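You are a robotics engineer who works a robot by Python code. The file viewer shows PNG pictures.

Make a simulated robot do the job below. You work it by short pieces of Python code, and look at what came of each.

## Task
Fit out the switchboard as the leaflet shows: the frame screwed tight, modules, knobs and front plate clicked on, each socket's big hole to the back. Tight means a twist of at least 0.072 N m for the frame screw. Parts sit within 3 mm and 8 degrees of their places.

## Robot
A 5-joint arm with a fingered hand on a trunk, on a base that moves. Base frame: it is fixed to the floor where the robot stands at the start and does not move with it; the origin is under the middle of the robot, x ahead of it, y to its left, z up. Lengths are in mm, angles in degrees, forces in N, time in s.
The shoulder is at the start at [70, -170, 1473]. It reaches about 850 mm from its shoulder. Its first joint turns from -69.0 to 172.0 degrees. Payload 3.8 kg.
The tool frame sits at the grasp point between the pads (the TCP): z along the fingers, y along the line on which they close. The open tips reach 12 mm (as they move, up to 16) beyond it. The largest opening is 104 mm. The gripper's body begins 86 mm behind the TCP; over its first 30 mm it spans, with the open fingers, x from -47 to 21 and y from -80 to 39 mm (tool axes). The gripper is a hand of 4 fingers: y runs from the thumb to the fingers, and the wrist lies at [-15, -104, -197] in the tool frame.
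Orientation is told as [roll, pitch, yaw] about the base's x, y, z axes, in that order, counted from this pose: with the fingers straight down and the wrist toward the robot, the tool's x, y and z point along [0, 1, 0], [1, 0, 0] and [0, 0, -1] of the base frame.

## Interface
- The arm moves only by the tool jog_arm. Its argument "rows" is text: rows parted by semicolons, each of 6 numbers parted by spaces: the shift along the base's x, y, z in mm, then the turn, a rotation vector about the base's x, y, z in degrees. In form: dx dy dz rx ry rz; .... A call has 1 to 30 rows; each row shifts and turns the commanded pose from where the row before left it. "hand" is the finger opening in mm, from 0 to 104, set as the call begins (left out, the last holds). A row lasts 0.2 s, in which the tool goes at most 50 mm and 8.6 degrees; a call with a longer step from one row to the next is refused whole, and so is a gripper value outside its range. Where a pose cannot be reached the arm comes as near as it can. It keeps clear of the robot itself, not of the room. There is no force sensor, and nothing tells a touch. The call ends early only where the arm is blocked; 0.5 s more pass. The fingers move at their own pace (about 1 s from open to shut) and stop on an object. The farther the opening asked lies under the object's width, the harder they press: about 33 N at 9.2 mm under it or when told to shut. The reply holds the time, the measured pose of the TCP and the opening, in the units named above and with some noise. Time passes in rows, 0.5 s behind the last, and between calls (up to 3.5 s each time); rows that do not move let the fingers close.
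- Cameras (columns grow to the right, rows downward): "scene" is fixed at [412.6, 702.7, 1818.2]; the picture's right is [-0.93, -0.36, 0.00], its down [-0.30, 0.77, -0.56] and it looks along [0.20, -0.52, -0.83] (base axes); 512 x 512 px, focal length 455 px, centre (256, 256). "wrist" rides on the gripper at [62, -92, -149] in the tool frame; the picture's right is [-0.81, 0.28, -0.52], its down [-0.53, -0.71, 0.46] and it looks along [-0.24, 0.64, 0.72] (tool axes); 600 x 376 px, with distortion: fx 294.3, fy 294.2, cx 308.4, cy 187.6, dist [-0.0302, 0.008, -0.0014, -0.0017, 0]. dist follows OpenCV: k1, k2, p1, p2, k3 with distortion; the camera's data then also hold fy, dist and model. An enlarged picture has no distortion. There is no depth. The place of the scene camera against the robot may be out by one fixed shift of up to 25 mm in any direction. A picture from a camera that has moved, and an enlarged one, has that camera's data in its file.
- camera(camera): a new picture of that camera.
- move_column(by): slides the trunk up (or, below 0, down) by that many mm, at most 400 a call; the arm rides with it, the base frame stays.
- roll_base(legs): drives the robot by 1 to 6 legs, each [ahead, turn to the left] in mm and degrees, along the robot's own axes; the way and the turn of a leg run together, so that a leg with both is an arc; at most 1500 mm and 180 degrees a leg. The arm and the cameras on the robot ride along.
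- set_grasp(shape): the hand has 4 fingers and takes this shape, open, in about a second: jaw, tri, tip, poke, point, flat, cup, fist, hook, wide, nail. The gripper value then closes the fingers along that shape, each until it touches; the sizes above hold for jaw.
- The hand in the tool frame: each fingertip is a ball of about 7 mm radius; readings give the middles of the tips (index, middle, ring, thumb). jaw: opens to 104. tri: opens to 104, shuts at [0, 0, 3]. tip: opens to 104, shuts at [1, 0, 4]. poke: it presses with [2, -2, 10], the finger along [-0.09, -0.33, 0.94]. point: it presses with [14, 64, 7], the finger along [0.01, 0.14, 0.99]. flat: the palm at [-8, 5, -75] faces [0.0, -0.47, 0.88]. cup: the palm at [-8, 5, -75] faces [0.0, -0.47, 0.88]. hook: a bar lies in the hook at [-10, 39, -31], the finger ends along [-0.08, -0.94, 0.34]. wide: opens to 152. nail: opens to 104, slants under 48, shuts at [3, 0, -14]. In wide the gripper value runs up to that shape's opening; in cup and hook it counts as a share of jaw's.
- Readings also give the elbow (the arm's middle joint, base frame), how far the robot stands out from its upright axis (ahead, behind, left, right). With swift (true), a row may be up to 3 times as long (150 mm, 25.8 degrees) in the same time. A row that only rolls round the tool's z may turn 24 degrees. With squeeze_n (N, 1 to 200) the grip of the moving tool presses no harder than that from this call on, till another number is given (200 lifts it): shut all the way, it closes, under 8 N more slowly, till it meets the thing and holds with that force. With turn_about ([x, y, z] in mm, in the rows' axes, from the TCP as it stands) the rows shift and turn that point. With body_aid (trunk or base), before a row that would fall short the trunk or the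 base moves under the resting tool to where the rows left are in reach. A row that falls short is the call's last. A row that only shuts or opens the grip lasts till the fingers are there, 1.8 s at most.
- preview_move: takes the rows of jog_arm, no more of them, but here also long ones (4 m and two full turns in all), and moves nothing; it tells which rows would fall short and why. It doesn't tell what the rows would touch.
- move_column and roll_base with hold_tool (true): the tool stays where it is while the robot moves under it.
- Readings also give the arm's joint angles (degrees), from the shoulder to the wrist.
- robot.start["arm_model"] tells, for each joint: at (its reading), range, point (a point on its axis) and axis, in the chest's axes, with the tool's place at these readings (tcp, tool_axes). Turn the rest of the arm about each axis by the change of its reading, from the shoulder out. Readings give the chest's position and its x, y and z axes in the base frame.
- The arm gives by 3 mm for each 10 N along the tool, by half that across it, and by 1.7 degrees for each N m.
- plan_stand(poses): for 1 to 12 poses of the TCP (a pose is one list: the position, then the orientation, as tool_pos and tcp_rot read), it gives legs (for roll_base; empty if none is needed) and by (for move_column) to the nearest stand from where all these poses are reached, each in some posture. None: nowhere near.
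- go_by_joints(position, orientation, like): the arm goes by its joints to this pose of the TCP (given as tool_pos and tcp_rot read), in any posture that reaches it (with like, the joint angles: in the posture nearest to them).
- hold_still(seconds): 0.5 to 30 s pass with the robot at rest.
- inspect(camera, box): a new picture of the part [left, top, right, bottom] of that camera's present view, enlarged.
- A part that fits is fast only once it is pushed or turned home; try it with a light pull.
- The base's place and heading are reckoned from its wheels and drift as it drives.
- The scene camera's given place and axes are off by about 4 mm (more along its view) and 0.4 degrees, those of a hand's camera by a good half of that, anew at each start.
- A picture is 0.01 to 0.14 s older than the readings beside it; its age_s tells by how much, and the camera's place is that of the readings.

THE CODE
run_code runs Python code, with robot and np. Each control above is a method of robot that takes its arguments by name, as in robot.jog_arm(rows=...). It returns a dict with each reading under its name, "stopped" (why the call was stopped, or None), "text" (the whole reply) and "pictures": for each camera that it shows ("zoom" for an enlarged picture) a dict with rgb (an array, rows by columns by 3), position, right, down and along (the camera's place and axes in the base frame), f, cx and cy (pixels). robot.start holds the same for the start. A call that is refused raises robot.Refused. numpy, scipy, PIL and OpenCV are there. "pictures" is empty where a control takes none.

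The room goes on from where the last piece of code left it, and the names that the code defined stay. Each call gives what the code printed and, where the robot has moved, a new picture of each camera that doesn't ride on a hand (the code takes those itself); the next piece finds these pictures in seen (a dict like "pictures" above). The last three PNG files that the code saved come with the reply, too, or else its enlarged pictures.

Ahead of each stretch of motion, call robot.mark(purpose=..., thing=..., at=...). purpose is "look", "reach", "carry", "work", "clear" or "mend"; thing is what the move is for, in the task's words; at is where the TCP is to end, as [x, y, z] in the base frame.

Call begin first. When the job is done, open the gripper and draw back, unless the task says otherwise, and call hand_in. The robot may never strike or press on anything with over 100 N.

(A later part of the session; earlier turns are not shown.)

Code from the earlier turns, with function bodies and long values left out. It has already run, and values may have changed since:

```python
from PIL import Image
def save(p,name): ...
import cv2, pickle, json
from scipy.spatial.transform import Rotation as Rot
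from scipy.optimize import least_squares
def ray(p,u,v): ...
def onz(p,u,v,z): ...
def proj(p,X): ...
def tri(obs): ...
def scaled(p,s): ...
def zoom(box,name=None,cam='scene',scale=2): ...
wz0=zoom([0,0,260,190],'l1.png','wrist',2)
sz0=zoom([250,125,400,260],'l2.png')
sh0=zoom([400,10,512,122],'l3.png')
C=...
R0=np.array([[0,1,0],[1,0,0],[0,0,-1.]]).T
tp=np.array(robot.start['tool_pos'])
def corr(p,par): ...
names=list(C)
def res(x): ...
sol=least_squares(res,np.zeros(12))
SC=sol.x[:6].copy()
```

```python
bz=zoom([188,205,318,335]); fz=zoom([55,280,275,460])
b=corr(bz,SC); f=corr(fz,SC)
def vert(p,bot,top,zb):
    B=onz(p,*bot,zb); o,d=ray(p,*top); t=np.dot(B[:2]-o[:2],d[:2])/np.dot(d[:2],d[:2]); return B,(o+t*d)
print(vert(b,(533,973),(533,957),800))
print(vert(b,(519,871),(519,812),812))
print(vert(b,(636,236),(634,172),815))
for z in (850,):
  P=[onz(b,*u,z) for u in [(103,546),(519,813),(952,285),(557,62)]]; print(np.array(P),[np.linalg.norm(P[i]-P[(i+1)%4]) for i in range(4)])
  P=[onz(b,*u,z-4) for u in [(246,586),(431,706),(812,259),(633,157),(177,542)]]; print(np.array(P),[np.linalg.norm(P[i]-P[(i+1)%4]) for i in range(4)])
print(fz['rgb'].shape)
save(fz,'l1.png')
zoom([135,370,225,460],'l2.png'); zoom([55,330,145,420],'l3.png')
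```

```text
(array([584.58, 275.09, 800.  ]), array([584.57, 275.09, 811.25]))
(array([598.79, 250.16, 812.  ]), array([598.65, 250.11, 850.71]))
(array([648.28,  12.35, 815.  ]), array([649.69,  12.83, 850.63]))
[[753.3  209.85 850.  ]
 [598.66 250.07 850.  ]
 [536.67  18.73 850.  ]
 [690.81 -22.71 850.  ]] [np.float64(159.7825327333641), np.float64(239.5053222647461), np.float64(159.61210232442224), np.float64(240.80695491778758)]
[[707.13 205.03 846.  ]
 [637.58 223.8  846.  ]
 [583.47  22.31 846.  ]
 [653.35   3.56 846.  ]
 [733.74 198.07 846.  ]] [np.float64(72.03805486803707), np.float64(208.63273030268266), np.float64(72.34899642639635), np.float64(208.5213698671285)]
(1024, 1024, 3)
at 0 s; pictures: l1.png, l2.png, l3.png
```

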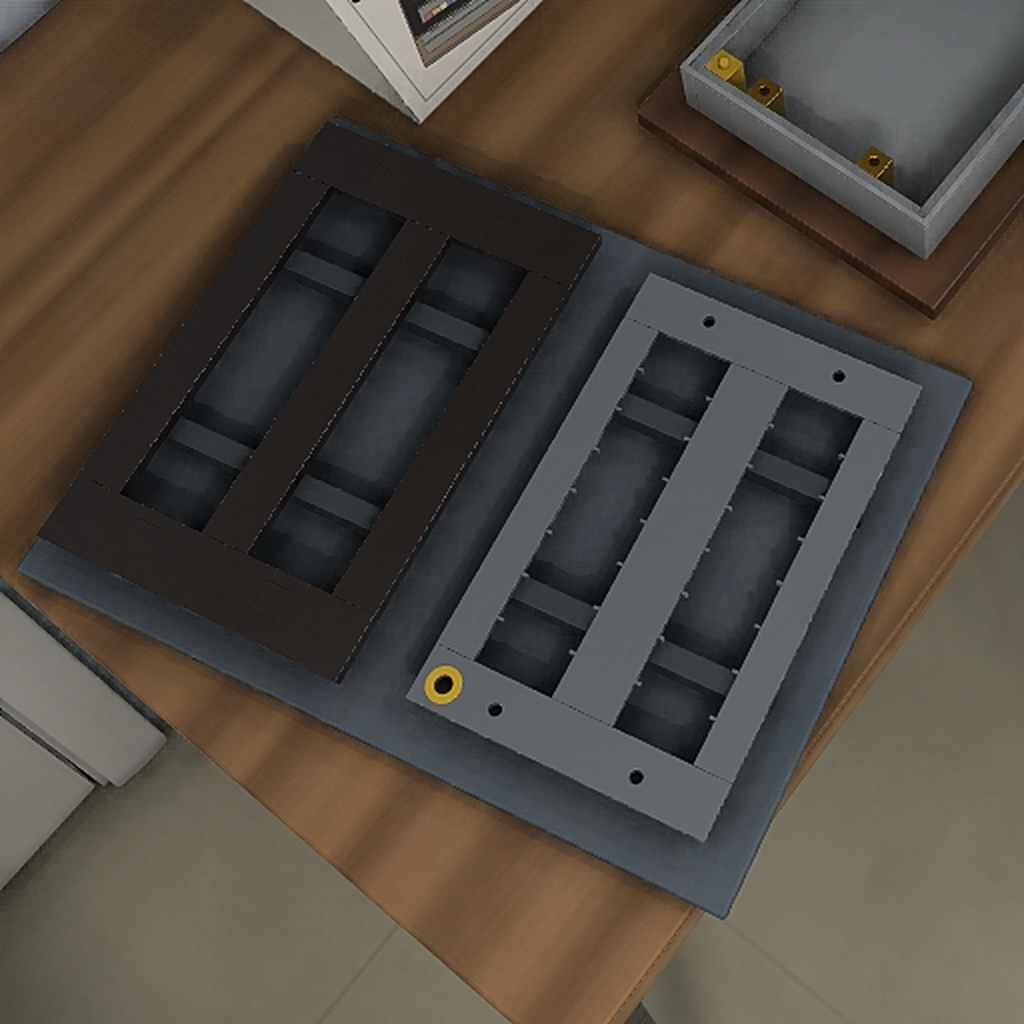

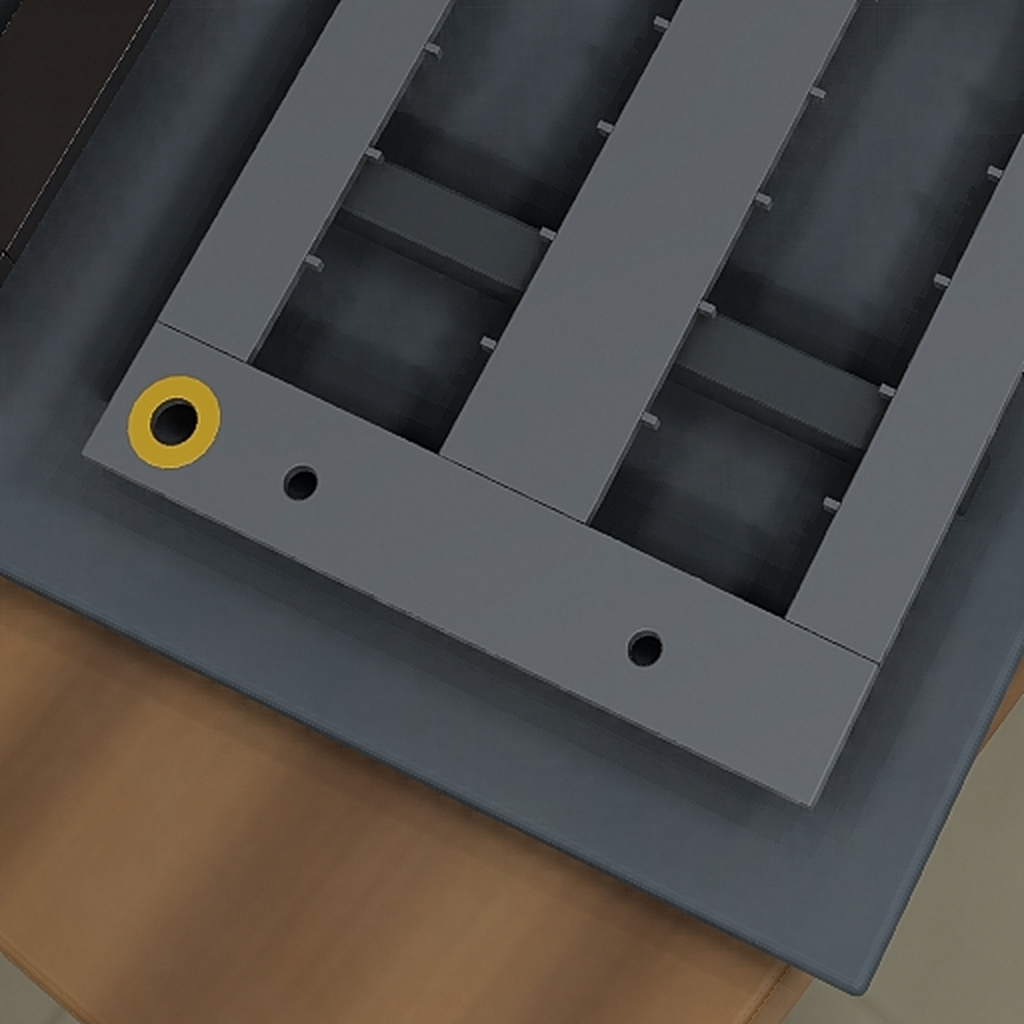

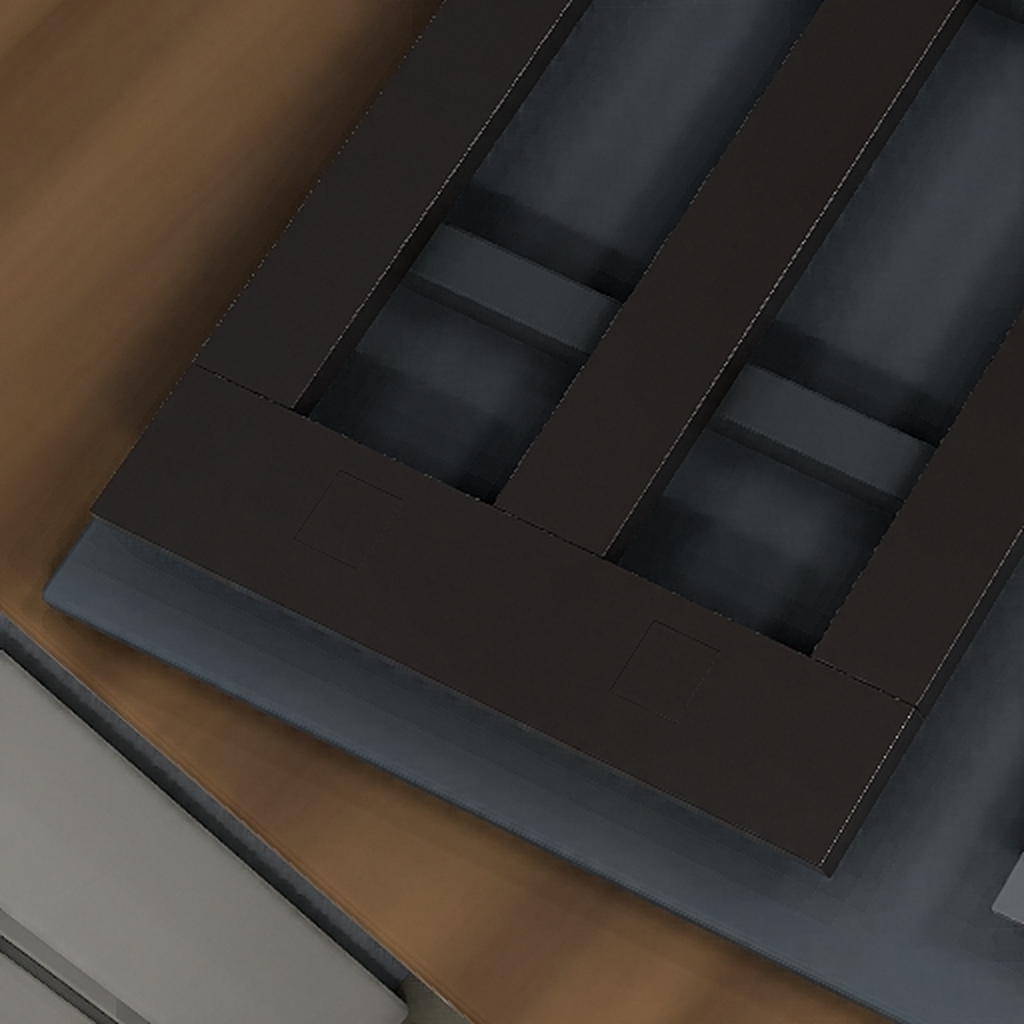

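```python
for z in (815,820,825):
  P=[onz(f,*u,z) for u in [(495,709),(636,777),(839,376),(709,321),(443,684)]]; print(z,np.array(P),[round(np.linalg.norm(P[i]-P[(i+1)%4]),1) for i in range(4)])
z=820
P=[onz(f,*u,z) for u in [(406,697),(706,841),(922,387),(650,273)]]; print(np.array(P),[round(np.linalg.norm(P[i]-P[(i+1)%4]),1) for i in range(4)])
P=[onz(f,*u,z) for u in [(474,660),(552,696),(613,725),(695,763),(863,418),(789,386),(732,363),(660,330)]]; print(np.array(P),[round(np.linalg.norm(P[i]-P[(i+1)%8]),1) for i in range(8)])
z=822
P=[onz(f,*u,z) for u in [(37,535),(338,680),(598,235),(326,123)]]; print(np.array(P),[round(np.linalg.norm(P[i]-P[(i+1)%4]),1) for i in range(4)])
P=[onz(f,*u,z) for u in [(120,492),(202,531),(246,552),(332,594),(528,271),(445,238),(409,219),(330,187)]]; print(np.array(P),[round(np.linalg.norm(P[i]-P[(i+1)%8]),1) for i in range(8)])
s0=corr(robot.start['pictures']['scene'],SC)
for n,u,z in [('table corner FL',(180,490),800),('table FR',(405,183),800),('table BL',(0,320),800),('leaf BL',(146,287),800),('leaf BR',(244,187),800),('leaf foot',(93,252),800)]: print(n,onz(s0,*u,z))
```

```text
815 [[698.95 534.15 815.  ]
 [626.09 538.01 815.  ]
 [615.22 327.53 815.  ]
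 [688.1  323.63 815.  ]
 [726.45 532.73 815.  ]] [np.float64(73.0), np.float64(210.8), np.float64(73.0), np.float64(210.8)]
820 [[697.51 535.05 820.  ]
 [625.02 538.89 820.  ]
 [614.2  329.48 820.  ]
 [686.72 325.6  820.  ]
 [724.87 533.63 820.  ]] [np.float64(72.6), np.float64(209.7), np.float64(72.6), np.float64(209.7)]
825 [[696.07 535.94 825.  ]
 [623.95 539.76 825.  ]
 [613.19 331.42 825.  ]
 [685.34 327.56 825.  ]
 [723.3  534.53 825.  ]] [np.float64(72.2), np.float64(208.6), np.float64(72.2), np.float64(208.7)]
[[737.76 544.85 820.  ]
 [584.69 552.27 820.  ]
 [573.68 320.1  820.  ]
 [725.96 312.09 820.  ]] [np.float64(153.2), np.float64(232.4), np.float64(152.5), np.float64(233.1)]
[[716.83 518.88 820.  ]
 [676.05 520.56 820.  ]
 [644.51 522.19 820.  ]
 [603.04 523.95 820.  ]
 [594.76 345.64 820.  ]
 [635.24 343.27 820.  ]
 [666.56 342.23 820.  ]
 [707.64 338.95 820.  ]] [np.float64(40.8), np.float64(31.6), np.float64(41.5), np.float64(178.5), np.float64(40.6), np.float64(31.3), np.float64(41.2), np.float64(180.2)]
[[937.15 541.52 822.  ]
 [769.74 549.62 822.  ]
 [759.65 302.95 822.  ]
 [924.56 295.05 822.  ]] [np.float64(167.6), np.float64(246.9), np.float64(165.1), np.float64(246.8)]
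[[912.35 509.3  822.  ]
 [865.3  511.72 822.  ]
 [840.45 513.04 822.  ]
 [792.44 515.95 822.  ]
 [783.87 334.28 822.  ]
 [832.42 332.87 822.  ]
 [855.11 329.84 822.  ]
 [902.86 328.13 822.  ]] [np.float64(47.1), np.float64(24.9), np.float64(48.1), np.float64(181.9), np.float64(48.6), np.float64(22.9), np.float64(47.8), np.float64(181.4)]
table corner FL [598.5  651.83 800.  ]
table FR [ 339.89 -324.85  800.  ]
table BL [1170.2   477.06  800.  ]
leaf BL [885.15 268.24 800.  ]
leaf BR [ 780.83 -137.64  800.  ]
leaf foot [1069.53  223.82  800.  ]
at 0 s; pictures: none, as the robot has not moved
```

```python
AM=robot.start['arm_model']
AT=np.array(AM['at']); RNG=np.array(AM['range']); PT=np.array(AM['point']); AX=np.array(AM['axis'])
T0=np.eye(4); T0[:3,:3]=np.array(AM['tool_axes']).T; T0[:3,3]=AM['tcp']
ACT=[0,1,3,5,6]
def rod(a,t):
    a=a/np.linalg.norm(a); K=np.array([[0,-a[2],a[1]],[a[2],0,-a[0]],[-a[1],a[0],0]]); return np.eye(3)+np.sin(t)*K+(1-np.cos(t))*K@K
def fk(q,pts=False):
    T=np.eye(4); P=[]
    for i,a in zip(ACT,q):
        P.append(T[:3,:3]@PT[i]+T[:3,3])
        R=rod(AX[i],np.radians(a-AT[i])); M=np.eye(4); M[:3,:3]=R; M[:3,3]=PT[i]-R@PT[i]; T=T@M
    return (T@T0,P) if pts else T@T0
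def Rtool(rpy): return Rot.from_euler('xyz',rpy,degrees=True).as_matrix()@R0
def rpy_of(R): return Rot.from_matrix(R@R0.T).as_euler('xyz',degrees=True)
def ik(pos,R,base=(0,0,0),q0=None,h0=1473,hr=(548,1488)):
    Rb=rod(np.array([0,0,1.]),np.radians(base[2])); p=Rb.T@(np.array(pos,float)-[base[0],base[1],0]); Rl=Rb.T@R
    def r(x):
        T=fk(x[:5]); return np.r_[T[:3,3]+[0,0,x[5]]-p, Rot.from_matrix(T[:3,:3]@Rl.T).as_rotvec()*300]
    lo=np.r_[RNG[ACT,0],hr[0]]; hi=np.r_[RNG[ACT,1],hr[1]]
    x0=np.clip(np.r_[AT[ACT] if q0 is None else q0,h0],lo+1e-3,hi-1e-3)
    s=least_squares(r,x0,bounds=(lo,hi),x_scale=[1,1,1,1,1,10]); return s.x,np.linalg.norm(s.fun)
for pos in [(645,114,860),(655,434,830),(520,-180,830),(720,-312,1000),(520,-180,950),(645,114,1000)]:
    for yaw in (-105,-60,-15,0,30,75):
        x,e=ik(pos,Rtool([0,0,yaw])); print(pos,yaw,x,round(e,1))
```

```text
(645, 114, 860) -105 [ 102.26  -23.      2.   -115.    128.92  951.88] 149.5
(645, 114, 860) -60 [ 123.17  -23.      2.   -109.43   78.48  753.15] 139.6
(645, 114, 860) -15 [-18.26 147.   134.03 -15.89 169.31 969.24] 360.1
(645, 114, 860) 0 [-13.86 147.   133.74 -10.85 159.51 948.73] 350.7
(645, 114, 860) 30 [ -8.18 147.   132.62  -0.2  139.25 927.78] 349.6
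(645, 114, 860) 75 [ -8.45 132.22 134.96  12.7   92.75 960.61] 377.1
(655, 434, 830) -105 [  74.61  -23.      8.02  -87.07  125.27 1162.84] 377.2
(655, 434, 830) -60 [  77.46  -23.      2.43  -62.91   76.22 1146.85] 359.7
(655, 434, 830) -15 [ -6.32 147.   144.   -12.91 172.   902.04] 637.3
(655, 434, 830) 0 [ -1.58 147.   144.    -8.43 169.15 882.09] 630.9
(655, 434, 830) 30 [  2.19 137.8  144.    -1.14 142.82 876.06] 630.4
(655, 434, 830) 75 [ -2.3  117.76 144.    10.23  94.32 908.66] 638.3
(520, -180, 830) -105 [  21.48   10.63   89.51 -115.    100.68 1278.69] 155.0
(520, -180, 830) -60 [  20.94   13.68  117.29 -115.     54.28 1146.77] 112.4
(520, -180, 830) -15 [ -46.    147.    129.1   -35.92  160.3  1101.18] 92.2
(520, -180, 830) 0 [ -37.91  147.    128.39  -25.01  149.16 1059.19] 69.0
(520, -180, 830) 30 [-21.58 147.   121.24   6.25 129.48 957.06] 46.2
(520, -180, 830) 75 [-20.13 142.28 112.44  36.52  89.81 943.04] 89.2
(720, -312, 1000) -105 [  53.68   16.93   49.44  -97.87   90.32 1347.75] 159.6
(720, -312, 1000) -60 [ -59.65  145.92   86.12  -14.04  172.   1279.62] 225.9
(720, -312, 1000) -15 [ -48.07  147.     83.69    4.3   160.25 1186.  ] 103.5
(720, -312, 1000) 0 [ -42.1   147.     82.75   12.86  148.87 1137.58] 93.5
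(720, -312, 1000) 30 [ -34.8   147.     80.24   29.4   125.91 1079.69] 115.0
(720, -312, 1000) 75 [ -36.7   147.     75.12   52.24   83.97 1092.86] 177.5
(520, -180, 950) -105 [  21.48   10.63   89.51 -115.    100.68 1398.69] 155.0
(520, -180, 950) -60 [  20.94   13.68  117.29 -115.     54.28 1266.77] 112.4
(520, -180, 950) -15 [ -46.    147.    129.1   -35.92  160.3  1221.18] 92.2
(520, -180, 950) 0 [ -37.91  147.    128.39  -25.01  149.16 1179.19] 69.0
(520, -180, 950) 30 [ -21.58  147.    121.24    6.25  129.48 1077.06] 46.2
(520, -180, 950) 75 [ -20.13  142.28  112.44   36.52   89.81 1063.03] 89.2
(645, 114, 1000) -105 [ 102.26  -23.      2.   -115.    128.92 1091.88] 149.5
(645, 114, 1000) -60 [ 123.17  -23.      2.   -109.43   78.48  893.15] 139.6
(645, 114, 1000) -15 [ -18.26  147.    134.03  -15.88  169.31 1109.23] 360.1
(645, 114, 1000) 0 [ -13.85  147.    133.74  -10.85  159.51 1088.71] 350.7
(645, 114, 1000) 30 [  -8.18  147.    132.62   -0.21  139.25 1067.8 ] 349.6
(645, 114, 1000) 75 [  -8.45  132.22  134.95   12.7    92.75 1100.59] 377.1
at 0 s; pictures: none, as the robot has not moved
```

```python
for rows in ["0 0 -20 0 0 0","0 0 -50 0 0 0","0 0 -100 0 0 0","0 0 -200 0 0 0","0 0 50 0 0 0","50 0 0 0 0 0","150 0 0 0 0 0","0 50 0 0 0 0","0 150 0 0 0 0","0 0 0 0 0 20","0 0 0 0 0 -20"]:
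    r=robot.preview_move(rows=rows); print(rows,'->',r['text'])
print(r.keys())
for ps in ([[645,114,860,0,0,-15]],[[655,434,830,0,0,-3]],[[645,114,860,0,0,-15],[655,434,830,0,0,-3]],[[520,-180,830,0,0,0]]):
    r=robot.plan_stand(poses=ps); print(r['text'])
```

```text
0 0 -20 0 0 0 -> would fall short: row 1 (row 1: the arm can't take that pose from this posture; short by 19.0 mm and 0.0 degrees; no clear posture reaches the last pose from here; with body_aid the robot looks for a place from which the rows are in reach)
fingertips at the last pose, as now bent (base frame): [[389.0, -431.0, 983.0], [390.0, -448.0, 982.0], [390.0, -465.0, 986.0], [272.0, -437.0, 984.0]]
0 0 -50 0 0 0 -> would fall short: row 1 (row 1: the arm can't take that pose from this posture; short by 49.0 mm and 0.0 degrees; the last pose is in reach with the trunk moved by -50.0 mm; with body_aid the robot looks for a place from which the rows are in reach)
fingertips at the last pose, as now bent (base frame): [[389.0, -431.0, 953.0], [390.0, -448.0, 952.0], [390.0, -465.0, 956.0], [272.0, -437.0, 954.0]]
0 0 -100 0 0 0 -> would fall short: row 1 (row 1: the arm can't take that pose from this posture; short by 99.0 mm and 0.0 degrees; the last pose is in reach with the trunk moved by -100.0 mm; with body_aid the robot looks for a place from which the rows are in reach)
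fingertips at the last pose, as now bent (base frame): [[389.0, -431.0, 903.0], [390.0, -448.0, 902.0], [390.0, -465.0, 906.0], [272.0, -437.0, 904.0]]
0 0 -200 0 0 0 -> would fall short: row 1 (row 1: the arm can't take that pose from this posture; short by 199.0 mm and 0.0 degrees; the last pose is in reach with the trunk moved by -200.0 mm; with body_aid the robot looks for a place from which the rows are in reach)
fingertips at the last pose, as now bent (base frame): [[389.0, -431.0, 803.0], [390.0, -448.0, 802.0], [390.0, -465.0, 806.0], [272.0, -437.0, 804.0]]
0 0 50 0 0 0 -> would fall short: row 1 (row 1: the arm can't take that pose from this posture; short by 50.0 mm and 0.0 degrees; no clear posture reaches the last pose from here; with body_aid the robot looks for a place from which the rows are in reach)
fingertips at the last pose, as now bent (base frame): [[389.0, -431.0, 1053.0], [390.0, -448.0, 1052.0], [390.0, -465.0, 1056.0], [272.0, -437.0, 1054.0]]
50 0 0 0 0 0 -> would fall short: row 1 (row 1: the arm can't take that pose from this posture; short by 49.0 mm and 0.0 degrees; no clear posture reaches the last pose from here; it does with the tool turned by [0.0, -15.0, 0.0] degrees about the base axes; with body_aid the robot looks for a place from which the rows are in reach)
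fingertips at the last pose, as now bent (base frame): [[439.0, -431.0, 1003.0], [440.0, -448.0, 1002.0], [440.0, -465.0, 1006.0], [322.0, -437.0, 1004.0]]
150 0 0 0 0 0 -> would fall short: row 1 (row 1: the arm can't take that pose from this posture; short by 149.0 mm and 0.0 degrees; no clear posture reaches the last pose from here; it does with the tool turned by [-21.0, -21.0, 0.0] degrees about the base axes; with body_aid the robot looks for a place from which the rows are in reach)
fingertips at the last pose, as now bent (base frame): [[539.0, -431.0, 1003.0], [540.0, -448.0, 1002.0], [540.0, -465.0, 1006.0], [422.0, -437.0, 1004.0]]
0 50 0 0 0 0 -> would fall short: row 1 (row 1: the arm can't take that pose from this posture; short by 41.0 mm and 0.0 degrees; no clear posture reaches the last pose from here; with body_aid the robot looks for a place from which the rows are in reach)
fingertips at the last pose, as now bent (base frame): [[389.0, -381.0, 1003.0], [390.0, -398.0, 1002.0], [390.0, -415.0, 1006.0], [272.0, -387.0, 1004.0]]
0 150 0 0 0 0 -> would fall short: row 1 (row 1: the arm can't take that pose from this posture; short by 141.0 mm and 0.0 degrees; the last pose is in reach with the trunk moved by -100.0 mm; with body_aid the robot looks for a place from which the rows are in reach)
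fingertips at the last pose, as now bent (base frame): [[389.0, -281.0, 1003.0], [390.0, -298.0, 1002.0], [390.0, -315.0, 1006.0], [272.0, -287.0, 1004.0]]
0 0 0 0 0 20 -> would fall short: row 1 (row 1: the arm can't take that pose from this posture; short by 2.0 mm and 3.0 degrees; no clear posture reaches the last pose from here; it does with the tool turned by [-14.0, -5.0, 0.0] degrees about the base axes; with body_aid the robot looks for a place from which the rows are in reach)
fingertips at the last pose, as now bent (base frame): [[384.0, -412.0, 1003.0], [390.0, -427.0, 1002.0], [396.0, -443.0, 1006.0], [276.0, -457.0, 1004.0]]
0 0 0 0 0 -20 -> would fall short: row 1 (row 1: the arm can't take that pose from this posture; short by 1.0 mm and 13.0 degrees; no clear posture reaches the last pose from here; with body_aid the robot looks for a place from which the rows are in reach)
fingertips at the last pose, as now bent (base frame): [[388.0, -451.0, 1003.0], [383.0, -468.0, 1002.0], [377.0, -484.0, 1006.0], [276.0, -417.0, 1004.0]]
dict_keys(['stopped', 'text', 'would fall short', 'fingertips at the last pose, as now bent (base frame)', 'pictures'])
legs: [[0.0, 59.0], [437.3, 0.0], [0.0, -59.0]]
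by: 0.0
legs: [[0.0, 76.0], [618.5, 0.0], [0.0, -76.0]]
by: -100.0
legs: [[0.0, 69.4], [640.8, 0.0], [0.0, -69.4]]
by: -200.0
legs: [[150.0, 0.0], [0.0, 15.0]]
by: -100.0
at 0 s; pictures: scene
```

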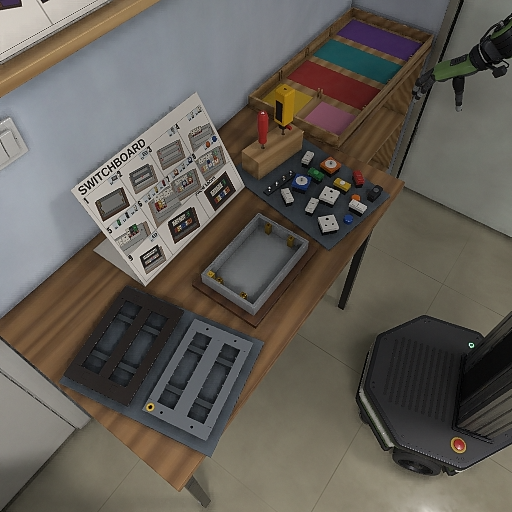

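```python
try:
    import matplotlib; matplotlib.use('Agg'); import matplotlib.pyplot as plt; print('mpl ok')
except Exception as e: print(e)
import os; print(os.cpu_count())
def rodv(a,t):
    a=a/np.linalg.norm(a); K=np.array([[0,-a[2],a[1]],[a[2],0,-a[0]],[-a[1],a[0],0]]); t=np.asarray(t)[:,None,None]
    return np.eye(3)+np.sin(t)*K+(1-np.cos(t))*(K@K)
def fkv(Q):
    n=len(Q); R=np.tile(np.eye(3),(n,1,1)); p=np.zeros((n,3)); P=[]
    for k,i in enumerate(ACT):
        P.append(R@PT[i]+p)
        Ri=rodv(AX[i],np.radians(Q[:,k]-AT[i])); p=p+np.einsum('nij,nj->ni',R,PT[i]-Ri@PT[i]); R=R@Ri
    return R@T0[:3,:3], R@T0[:3,3]+p, P
# for given j1,j2,j4 solve j6,j7 such that tool-frame vector dn points down
def solve_down(Q3,dn=np.array([0,0,1.])):
    n=len(Q3); R=np.tile(np.eye(3),(n,1,1))
    for k,i in enumerate(ACT[:3]): R=R@rodv(AX[i],np.radians(Q3[:,k]-AT[i]))
    t=np.einsum('nji,j->ni',R,[0,0,-1.]); v=T0[:3,:3]@dn
    a=AX[5]/np.linalg.norm(AX[5]); b=AX[6]/np.linalg.norm(AX[6]); c=np.cross(a,b); c/=np.linalg.norm(c)
    al=t@a; be=v@b; g2=1-al**2-be**2; out=[]
    for s in(1,-1):
        ok=g2>=0; w=al[:,None]*a+be*b+s*np.sqrt(np.abs(g2))[:,None]*c
        def ang(ax,u,w):
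            u=u-np.outer(u@ax,ax); w=w-np.outer(w@ax,ax); return np.degrees(np.arctan2(np.cross(u,w)@ax,(u*w).sum(1)))
        q7=(ang(b,np.tile(v,(n,1)),w)+AT[6]+180)%360-180; q6=(ang(a,w,t)+AT[5]+180)%360-180
        ok&=(np.abs(q6)<=113)&(np.abs(q7)<=170); out.append(np.c_[Q3,q6,q7][ok])
    return np.vstack(out)
rng=np.random.default_rng(0)
Q3=rng.uniform([-64,-21,4],[168,145,142],(1500000,3))
Qs=solve_down(Q3); Rs,Ps,PP=fkv(Qs); yaws=np.degrees(np.arctan2(Rs[:,1,1],Rs[:,0,1])); print(len(Qs),np.abs(Rs[:,2,2]+1).max())
print(AX[5]@AX[6], fk([0,0,2,0,0],True))
```

```text
No module named 'matplotlib'
2
855037 4.494510985608713e-08
-1.3119999999964311e-05 (array([[  -0.  ,    0.82,   -0.57,   52.27],
       [   1.  ,   -0.  ,   -0.  , -154.37],
       [  -0.  ,   -0.57,   -0.82, -845.21],
       [   0.  ,    0.  ,    0.  ,    1.  ]]), [array([  70. , -100. ,    0.1]), array([  70.02, -169.2 ,    0.11]), array([  99.63, -169.27, -339.36]), array([  79.83, -169.34, -623.66]), array([  81.77, -169.36, -678.6 ])])
at 0 s; pictures: none, as the robot has not moved
```

```python
def maps(Qs,Ps,yaws,name,ys=range(-90,181,30)):
    W=np.full((3*400,4*330,3),255,np.uint8)
    for n,yw in enumerate(ys):
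        m=np.abs((yaws-yw+180)%360-180)<2.5; ox,oy=(n%4)*330,(n//4)*400
        def px(x,y): return int(ox+110-y/4.5),int(oy+230-x/4.5)
        for g in range(-1000,1001,200):
            if -600<=g<=1000: cv2.line(W,px(g,400),px(g,-950),(200,200,200) if g else (0,0,0),1)
            if -900<=g<=400: cv2.line(W,px(1000,g),px(-600,g),(200,200,200) if g else (0,0,0),1)
        for p,q in zip(Ps[m],Qs[m]):
            c=cv2.applyColorMap(np.uint8([[np.clip((p[2]+850)/1200*255,0,255)]]),cv2.COLORMAP_JET)[0,0][::-1]
            if p[0]>-600: cv2.circle(W,px(p[0],p[1]),1,tuple(int(v) for v in c),-1)
        cv2.putText(W,str(yw),(ox+5,oy+25),0,0.8,(0,0,0),2)
    Image.fromarray(W).save(name)
maps(Qs,Ps,yaws,'l1.png',range(-150,181,30))
```

```text
at 0 s; pictures: l1.png
```

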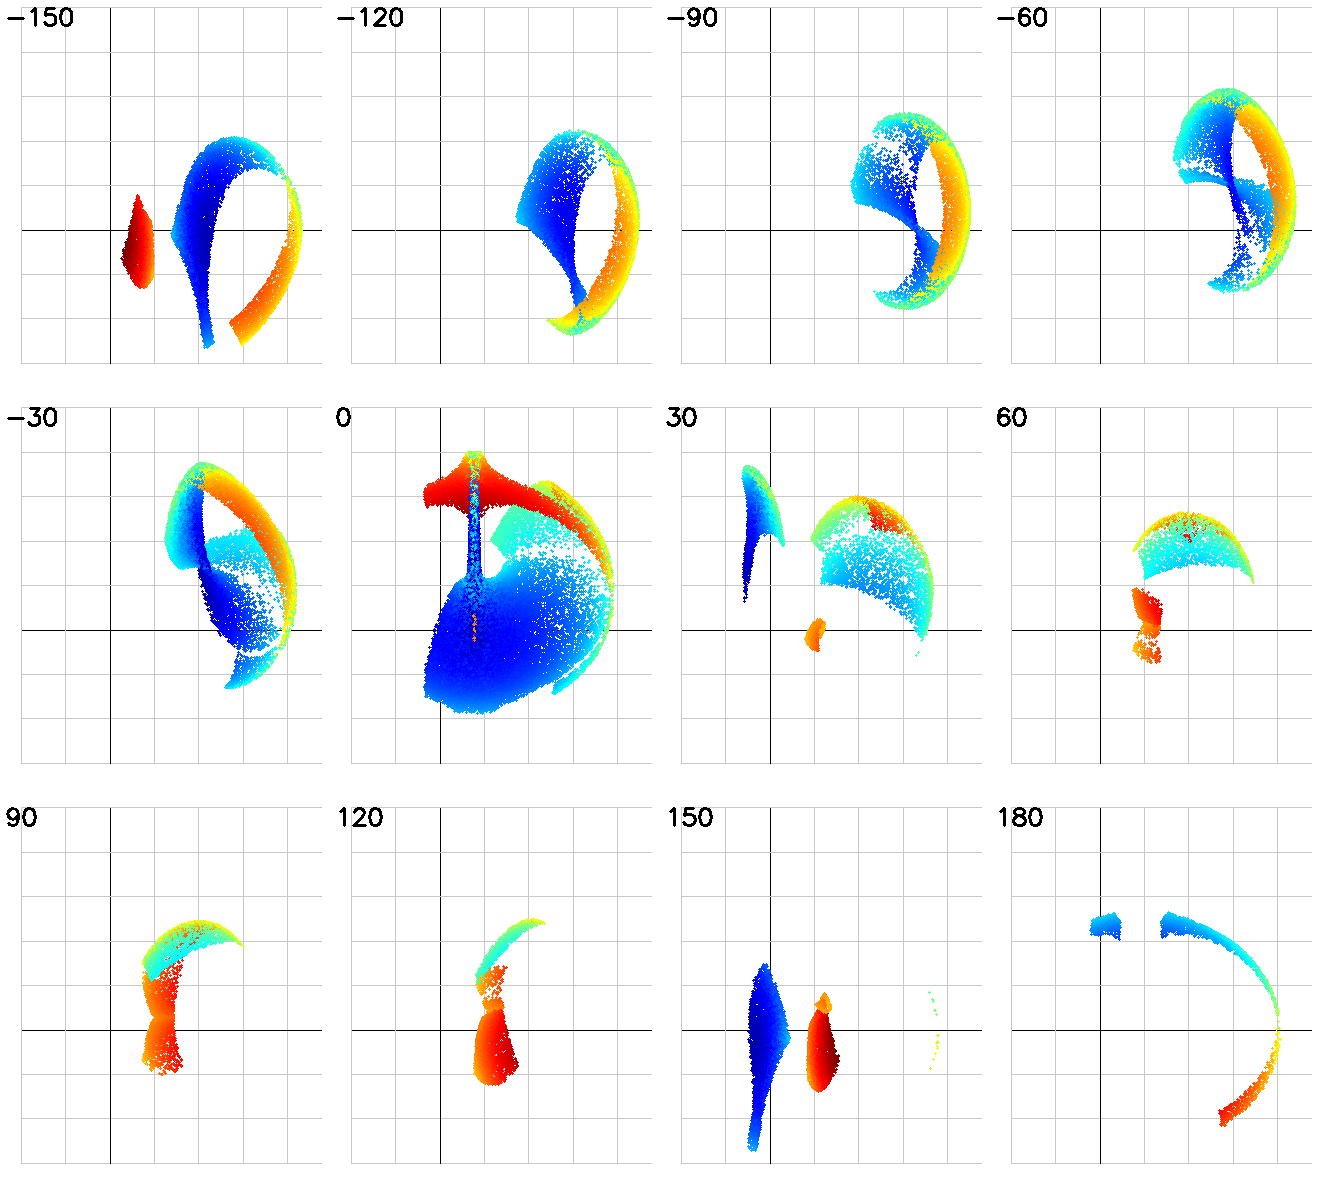

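```python
import time
def ortho(p,c,z,half,mmpp,yaw=0,name=None,grid=None,gain=1):
    # top view: up = direction yaw, left = yaw+90
    hx,hy=(half,half) if np.isscalar(half) else half
    n=int(2*hx/mmpp); m=int(2*hy/mmpp); a=np.radians(yaw); ex=np.array([np.cos(a),np.sin(a),0]); ey=np.array([-np.sin(a),np.cos(a),0])
    I,J=np.mgrid[:n,:m]; X=np.r_[c[:2],z]+((n/2-I)*mmpp)[...,None]*ex+((m/2-J)*mmpp)[...,None]*ey
    uv=proj(p,X.reshape(-1,3)).reshape(n,m,2).astype(np.float32)
    im=cv2.remap(np.asarray(p['rgb']).astype(np.uint8),uv[...,0],uv[...,1],cv2.INTER_CUBIC)
    if gain!=1: im=np.clip(255*(im/255.)**(1/gain),0,255).astype(np.uint8)
    back=lambda j,i: np.r_[c[:2],z]+(n/2-i)*mmpp*ex+(m/2-j)*mmpp*ey
    if name: Image.fromarray(im).save(name)
    return im,back
im,bk=ortho(corr(sz0,SC),(560,-190),836.4,200,0.4,0,'l1.png',gain=1.4)
for n,u in [('wall1',(395,178)),('wall2',(512,237)),('legFR',(343,308)),('legFL',(207,506)),('base front',(366,352)),('bf2',(360,405))]: print(n,onz(s0,*u,0))
for i in range(4):
    r=robot.camera(camera='wrist'); print(r['pictures']['wrist']['position'],r['pictures']['wrist']['along'].tolist(),r['text'])
zoom([330,270,512,512],'l2.png',scale=1.5)
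```

```text
wall1 [  336.62 -1170.53     0.  ]
wall2 [-279.04 -983.52    0.  ]
legFR [ 394.07 -304.82    0.  ]
legFL [634.92 616.04   0.  ]
base front [ 250.84 -139.2     0.  ]
bf2 [221.59  84.14   0.  ]
[ 238.7 -376.3 1155.6] [0.6445, -0.2452, -0.7242] taken
[ 238.7 -376.3 1155.6] [0.6445, -0.2452, -0.7242] taken
[ 238.7 -376.3 1155.6] [0.6445, -0.2452, -0.7242] taken
[ 238.7 -376.3 1155.6] [0.6445, -0.2452, -0.7242] taken
at 0 s; pictures: l1.png, l2.png
```

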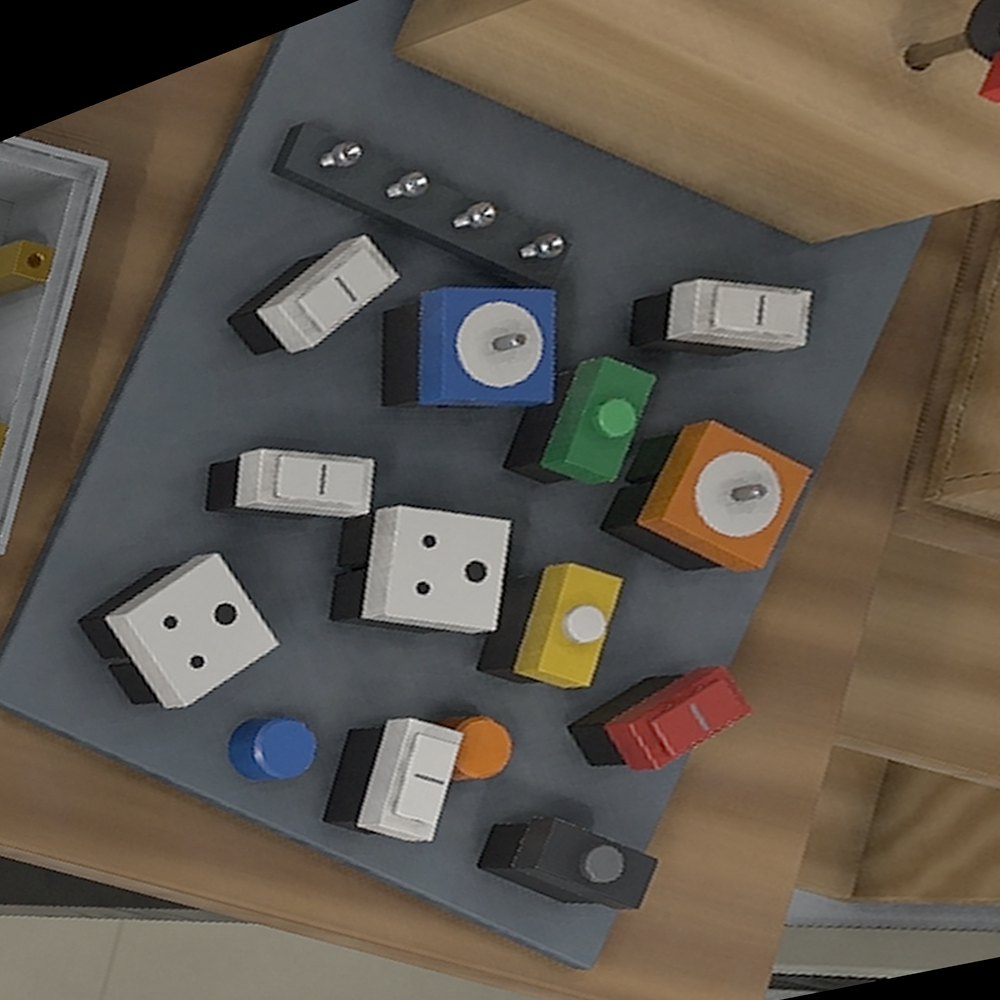

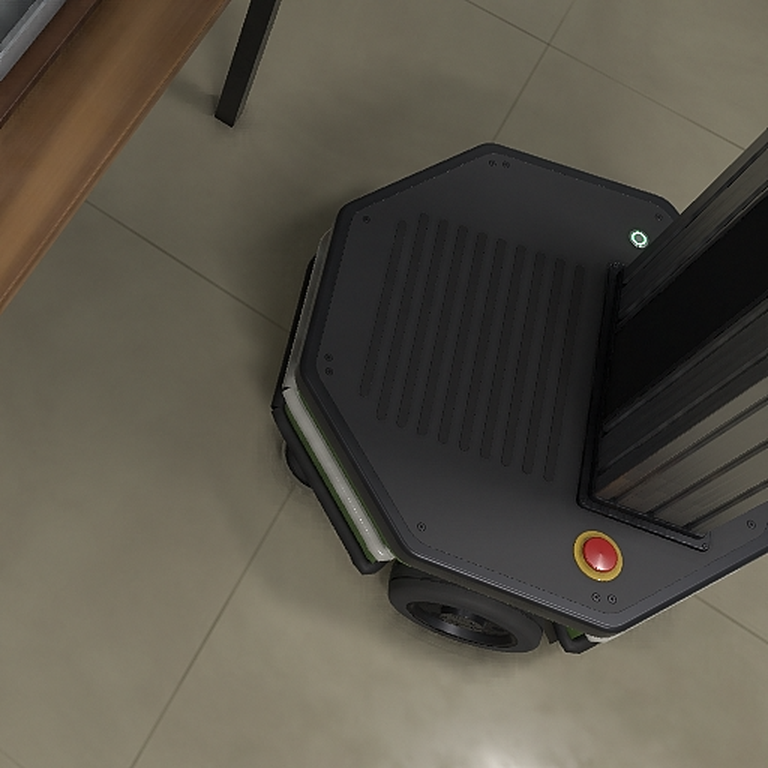

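```python
def quad(pts):
    P=np.array([bk(*u)[:2] for u in pts]); c=P.mean(0); d=(P[1]-P[0])+(P[2]-P[3]); e=(P[3]-P[0])+(P[2]-P[1])
    return c,np.degrees(np.arctan2(d[1],d[0])),np.linalg.norm(d)/2,np.linalg.norm(e)/2
Qd={'sA':[(400,507),(511,519),(497,633),(387,621)],'sB':[(125,612),(215,553),(280,645),(187,704)],
'wD':[(272,296),(367,235),(399,277),(305,345)],'wB':[(262,449),(374,457),(371,513),(258,507)],'wC':[(699,280),(812,290),(806,347),(693,337)],
'wA':[(380,826),(409,718),(463,733),(435,840)],'grn':[(563,463),(604,358),(656,377),(616,484)],'yel':[(537,672),(571,563),(623,579),(590,687)],
'red':[(625,718),(721,667),(752,713),(659,769)],'blk':[(556,817),(659,859),(638,909),(535,866)],'blu':[(440,403),(442,288),(555,289),(553,402)],'ora':[(713,421),(812,471),(760,570),(660,521)]}
MOD={}
for k,v in Qd.items():
    c,yw,L,Wd=quad(v); MOD[k]=[c[0],c[1],yw]; print(k,c,round(yw,1),round(L,1),round(Wd,1))
nT=np.array([np.cos(np.radians(-15)),np.sin(np.radians(-15))]); tT=np.array([-nT[1],nT[0]])
BOX=np.array([645.4,113.7])
def slot(row,u): return BOX+nT*36*row+tT*(90-22.5*u)
SL={'sA':slot(1,1),'w1':slot(1,2.5),'sB':slot(1,4),'w2':slot(1,5.5),'blk':slot(1,6.5),'grn':slot(1,7.5),'red':slot(-1,.5),'yel':slot(-1,1.5),'w3':slot(-1,2.5),'blu':slot(-1,4),'w4':slot(-1,5.5),'ora':slot(-1,7)}
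from scipy import ndimage as ndi
Q3=rng.uniform([-63,-20,6],[100,144,141],(3000000,3))
Qs=solve_down(Q3); Rs,Ps,PP=fkv(Qs); yaws=np.degrees(np.arctan2(Rs[:,1,1],Rs[:,0,1]))
m=(Ps[:,2]>-620)&(PP[2][:,2]-Ps[:,2]>150)
G=np.zeros((100,100,72),bool)
ix=((Ps[m,0]+600)/15).astype(int); iy=((Ps[m,1]+1100)/15).astype(int); ia=((yaws[m]+180)/5).astype(int)%72
G[ix,iy,ia]=True; G=ndi.binary_closing(G,np.ones((3,3,1)))
def feas(P,yw,b):
    a=np.radians(b[...,2]); dx=P[0]-b[...,0]; dy=P[1]-b[...,1]; x=np.cos(a)*dx+np.sin(a)*dy; y=-np.sin(a)*dx+np.cos(a)*dy
    return G[np.clip(((x+600)/15).astype(int),0,99),np.clip(((y+1100)/15).astype(int),0,99),(((yw-b[...,2]+180)%360)/5).astype(int)%72]
S,N,H=np.meshgrid(np.arange(-600,700,15.),np.arange(-150,200,15.),np.arange(-30,180,5.),indexing='ij')
B=np.stack([S*tT[0]+N*nT[0],S*tT[1]+N*nT[1],H],-1)
pl={f:sum(feas(v,-15+f,B).astype(int) for v in SL.values()) for f in(0,180)}
pk=sum((feas(v,v[2],B)|(feas(v,v[2]+180,B)&(k[0]!='s'))).astype(int) for k,v in MOD.items())
sc=pl[0]+pk
for i in np.argsort(-sc.ravel())[:15]:
    j=np.unravel_index(i,sc.shape); print(S[j],N[j],H[j],pl[0][j],pk[j],[k for k,v in MOD.items() if not(feas(v,v[2],B[j])|(feas(v,v[2]+180,B[j])&(k[0]!='s')))])
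print(pl[180].max())
```

```text
sA [ 532.  -169.5] -96.2 44.5 45.9
sB [508.6 -70.7] -57.2 43.5 44.7
wD [ 644.7 -124.3] -55.7 45.8 22.4
wB [ 567.4 -116.5] -93.6 45.1 22.8
wC [ 634.6 -291. ] -95.1 45.4 22.9
wA [ 448.3 -158.7] -14.8 44.5 22.6
grn [ 591.8 -233.9] -20.9 45.4 22.5
yel [ 509.9 -222.1] -17.2 45.4 21.9
red [ 473.3 -265.7] -60.5 43.4 23.4
blk [ 414.9 -228.8] -112.4 44.6 21.5
blu [ 621.8 -189. ] -1.0 45.6 45.2
ora [ 561.7 -284.5] -116.4 44.5 45.0
450.0 135.0 0.0 12 10 ['red', 'blk']
465.0 150.0 -5.0 12 10 ['red', 'blk']
450.0 120.0 0.0 12 10 ['red', 'blk']
450.0 105.0 0.0 12 10 ['red', 'blk']
480.0 150.0 -5.0 12 10 ['red', 'blk']
450.0 90.0 0.0 12 10 ['red', 'blk']
465.0 90.0 0.0 12 10 ['red', 'blk']
465.0 150.0 0.0 12 9 ['sA', 'wD', 'blk']
435.0 45.0 0.0 11 10 ['red', 'blk']
585.0 135.0 -5.0 12 9 ['wD', 'red', 'blk']
585.0 150.0 -10.0 12 9 ['wD', 'red', 'blk']
570.0 150.0 -10.0 12 9 ['wD', 'red', 'blk']
615.0 180.0 -15.0 12 9 ['wD', 'red', 'blk']
450.0 75.0 0.0 11 10 ['red', 'blk']
120.0 -105.0 40.0 11 10 ['grn', 'red']
12
at 0 s; pictures: none, as the robot has not moved
```

```python
def feasr(x,y,yw): return G[np.clip(((x+600)/15).astype(int),0,99),int((y+1100)/15),int(((yw+180)%360)/5)%72]
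def runs(x,m):
    out=[];st=None
    for a,b_ in zip(x,m):
        if b_ and st is None: st=a
        if not b_ and st is not None: out.append((int(st),int(a))); st=None
    return [o for o in out if o[1]-o[0]>=30]
xs=np.arange(-595,900,15.)
items={'boxB':(*slot(1,4),-15),'boxF':(*slot(-1,4),-15),'frame':(654.6,433.6,-3),'plate':(848,422,-2.5),'drv':(723.7,-312.4,-25),'drv90':(723.7,-312.4,-115),'scr':(690,-170,-25),**MOD}
for hd,nr in ((75,40),(75,90),(75,140)):
    print('---',hd,nr)
    for k,v in items.items():
        y=-(np.dot(v[:2],nT)-nr); yw=(v[2]-hd+180)%360-180; yw2=(yw+360)%360-180
        print(k,'s',int(np.dot(v[:2],tT)),'y',int(y),'yaw',int(yw),runs(xs,feasr(xs,y,yw)),'| flip',int(yw2),runs(xs,feasr(xs,y,yw2)))
```

```text
--- 75 40
boxB s 276 y -589 yaw -90 [(50, 140), (335, 530)] | flip 90 []
boxF s 276 y -517 yaw -90 [(95, 500)] | flip 90 [(410, 470)]
frame s 588 y -480 yaw -78 [(155, 485)] | flip 102 [(440, 485)]
plate s 627 y -669 yaw -77 [(35, 110), (410, 575)] | flip 102 []
drv s -114 y -739 yaw -100 [(-265, -100), (365, 485)] | flip 80 []
drv90 s -114 y -739 yaw 170 [(200, 260)] | flip -10 [(-10, 455)]
scr s 14 y -670 yaw -100 [(-190, -25), (305, 500)] | flip 80 []
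sA s -26 y -517 yaw -171 [(365, 455)] | flip 8 [(-250, 635)]
sB s 63 y -469 yaw -132 [(245, 380)] | flip 47 [(260, 560)]
wD s 46 y -614 yaw -130 [(290, 440)] | flip 49 [(230, 455)]
wB s 34 y -538 yaw -168 [(335, 440)] | flip 11 [(-250, 620)]
wC s -116 y -648 yaw -170 [(320, 380)] | flip 9 [(-130, 545)]
wA s -37 y -434 yaw -89 [(125, 380)] | flip 90 [(380, 500)]
grn s -72 y -592 yaw -95 [(-10, 50), (320, 515)] | flip 84 [(365, 410)]
yel s -82 y -510 yaw -92 [(80, 485)] | flip 87 [(395, 485)]
red s -134 y -485 yaw -135 [(290, 410)] | flip 44 [(245, 560)]
blk s -113 y -419 yaw 172 [(485, 515)] | flip -7 [(155, 650)]
blu s -21 y -609 yaw -76 [(95, 155), (365, 575)] | flip 103 []
ora s -129 y -576 yaw 168 [(380, 410)] | flip -11 [(-145, 650)]
--- 75 90
boxB s 276 y -539 yaw -90 [(80, 515)] | flip 90 [(410, 455)]
boxF s 276 y -467 yaw -90 [(110, 440)] | flip 90 [(395, 500)]
frame s 588 y -430 yaw -78 [(155, 425)] | flip 102 [(425, 500)]
plate s 627 y -619 yaw -77 [(95, 155), (365, 575)] | flip 102 []
drv s -114 y -689 yaw -100 [(-220, -40), (290, 500)] | flip 80 []
drv90 s -114 y -689 yaw 170 [(260, 320)] | flip -10 [(-70, 530)]
scr s 14 y -620 yaw -100 [(-40, 20), (335, 515)] | flip 80 []
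sA s -26 y -467 yaw -171 [(365, 470)] | flip 8 [(-295, 665)]
sB s 63 y -419 yaw -132 [(-115, 305)] | flip 47 [(260, 560)]
wD s 46 y -564 yaw -130 [(-460, -295), (305, 440)] | flip 49 [(245, 500)]
wB s 34 y -488 yaw -168 [(335, 455)] | flip 11 [(-280, 635)]
wC s -116 y -598 yaw -170 [(335, 410)] | flip 9 [(-190, 590)]
wA s -37 y -384 yaw -89 [(125, 335)] | flip 90 [(365, 500)]
grn s -72 y -542 yaw -95 [(20, 485)] | flip 84 [(380, 470)]
yel s -82 y -460 yaw -92 [(95, 410)] | flip 87 [(380, 500)]
red s -134 y -435 yaw -135 [(215, 350)] | flip 44 [(245, 575)]
blk s -113 y -369 yaw 172 [(500, 545)] | flip -7 [(170, 590)]
blu s -21 y -559 yaw -76 [(125, 560)] | flip 103 []
ora s -129 y -526 yaw 168 [(425, 455)] | flip -11 [(-160, -100), (140, 680)]
--- 75 140
boxB s 276 y -489 yaw -90 [(110, 485)] | flip 90 [(410, 485)]
boxF s 276 y -417 yaw -90 [(125, 365)] | flip 90 [(380, 500)]
frame s 588 y -380 yaw -78 [(170, 350)] | flip 102 [(395, 500)]
plate s 627 y -569 yaw -77 [(125, 215), (335, 575)] | flip 102 []
drv s -114 y -639 yaw -100 [(-70, 5), (335, 515)] | flip 80 []
drv90 s -114 y -639 yaw 170 [(320, 365)] | flip -10 [(-115, 590)]
scr s 14 y -570 yaw -100 [(5, 95), (290, 500)] | flip 80 [(380, 440)]
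sA s -26 y -417 yaw -171 [(365, 485)] | flip 8 [(-310, -85), (35, 665)]
sB s 63 y -369 yaw -132 [(-55, 215)] | flip 47 [(260, 560)]
wD s 46 y -514 yaw -130 [(290, 410)] | flip 49 [(260, 545)]
wB s 34 y -438 yaw -168 [(365, 455)] | flip 11 [(-115, 650)]
wC s -116 y -548 yaw -170 [(365, 440)] | flip 9 [(-220, 620)]
wA s -37 y -334 yaw -89 [] | flip 90 [(335, 485)]
grn s -72 y -492 yaw -95 [(50, 425)] | flip 84 [(380, 485)]
yel s -82 y -410 yaw -92 [(110, 350)] | flip 87 [(365, 500)]
red s -134 y -385 yaw -135 [(-115, 275)] | flip 44 [(245, 575)]
blk s -113 y -319 yaw 172 [] | flip -7 [(185, 530)]
blu s -21 y -509 yaw -76 [(140, 530)] | flip 103 [(440, 470)]
ora s -129 y -476 yaw 168 [(455, 485)] | flip -11 [(155, 680)]
at 0 s; pictures: none, as the robot has not moved
```

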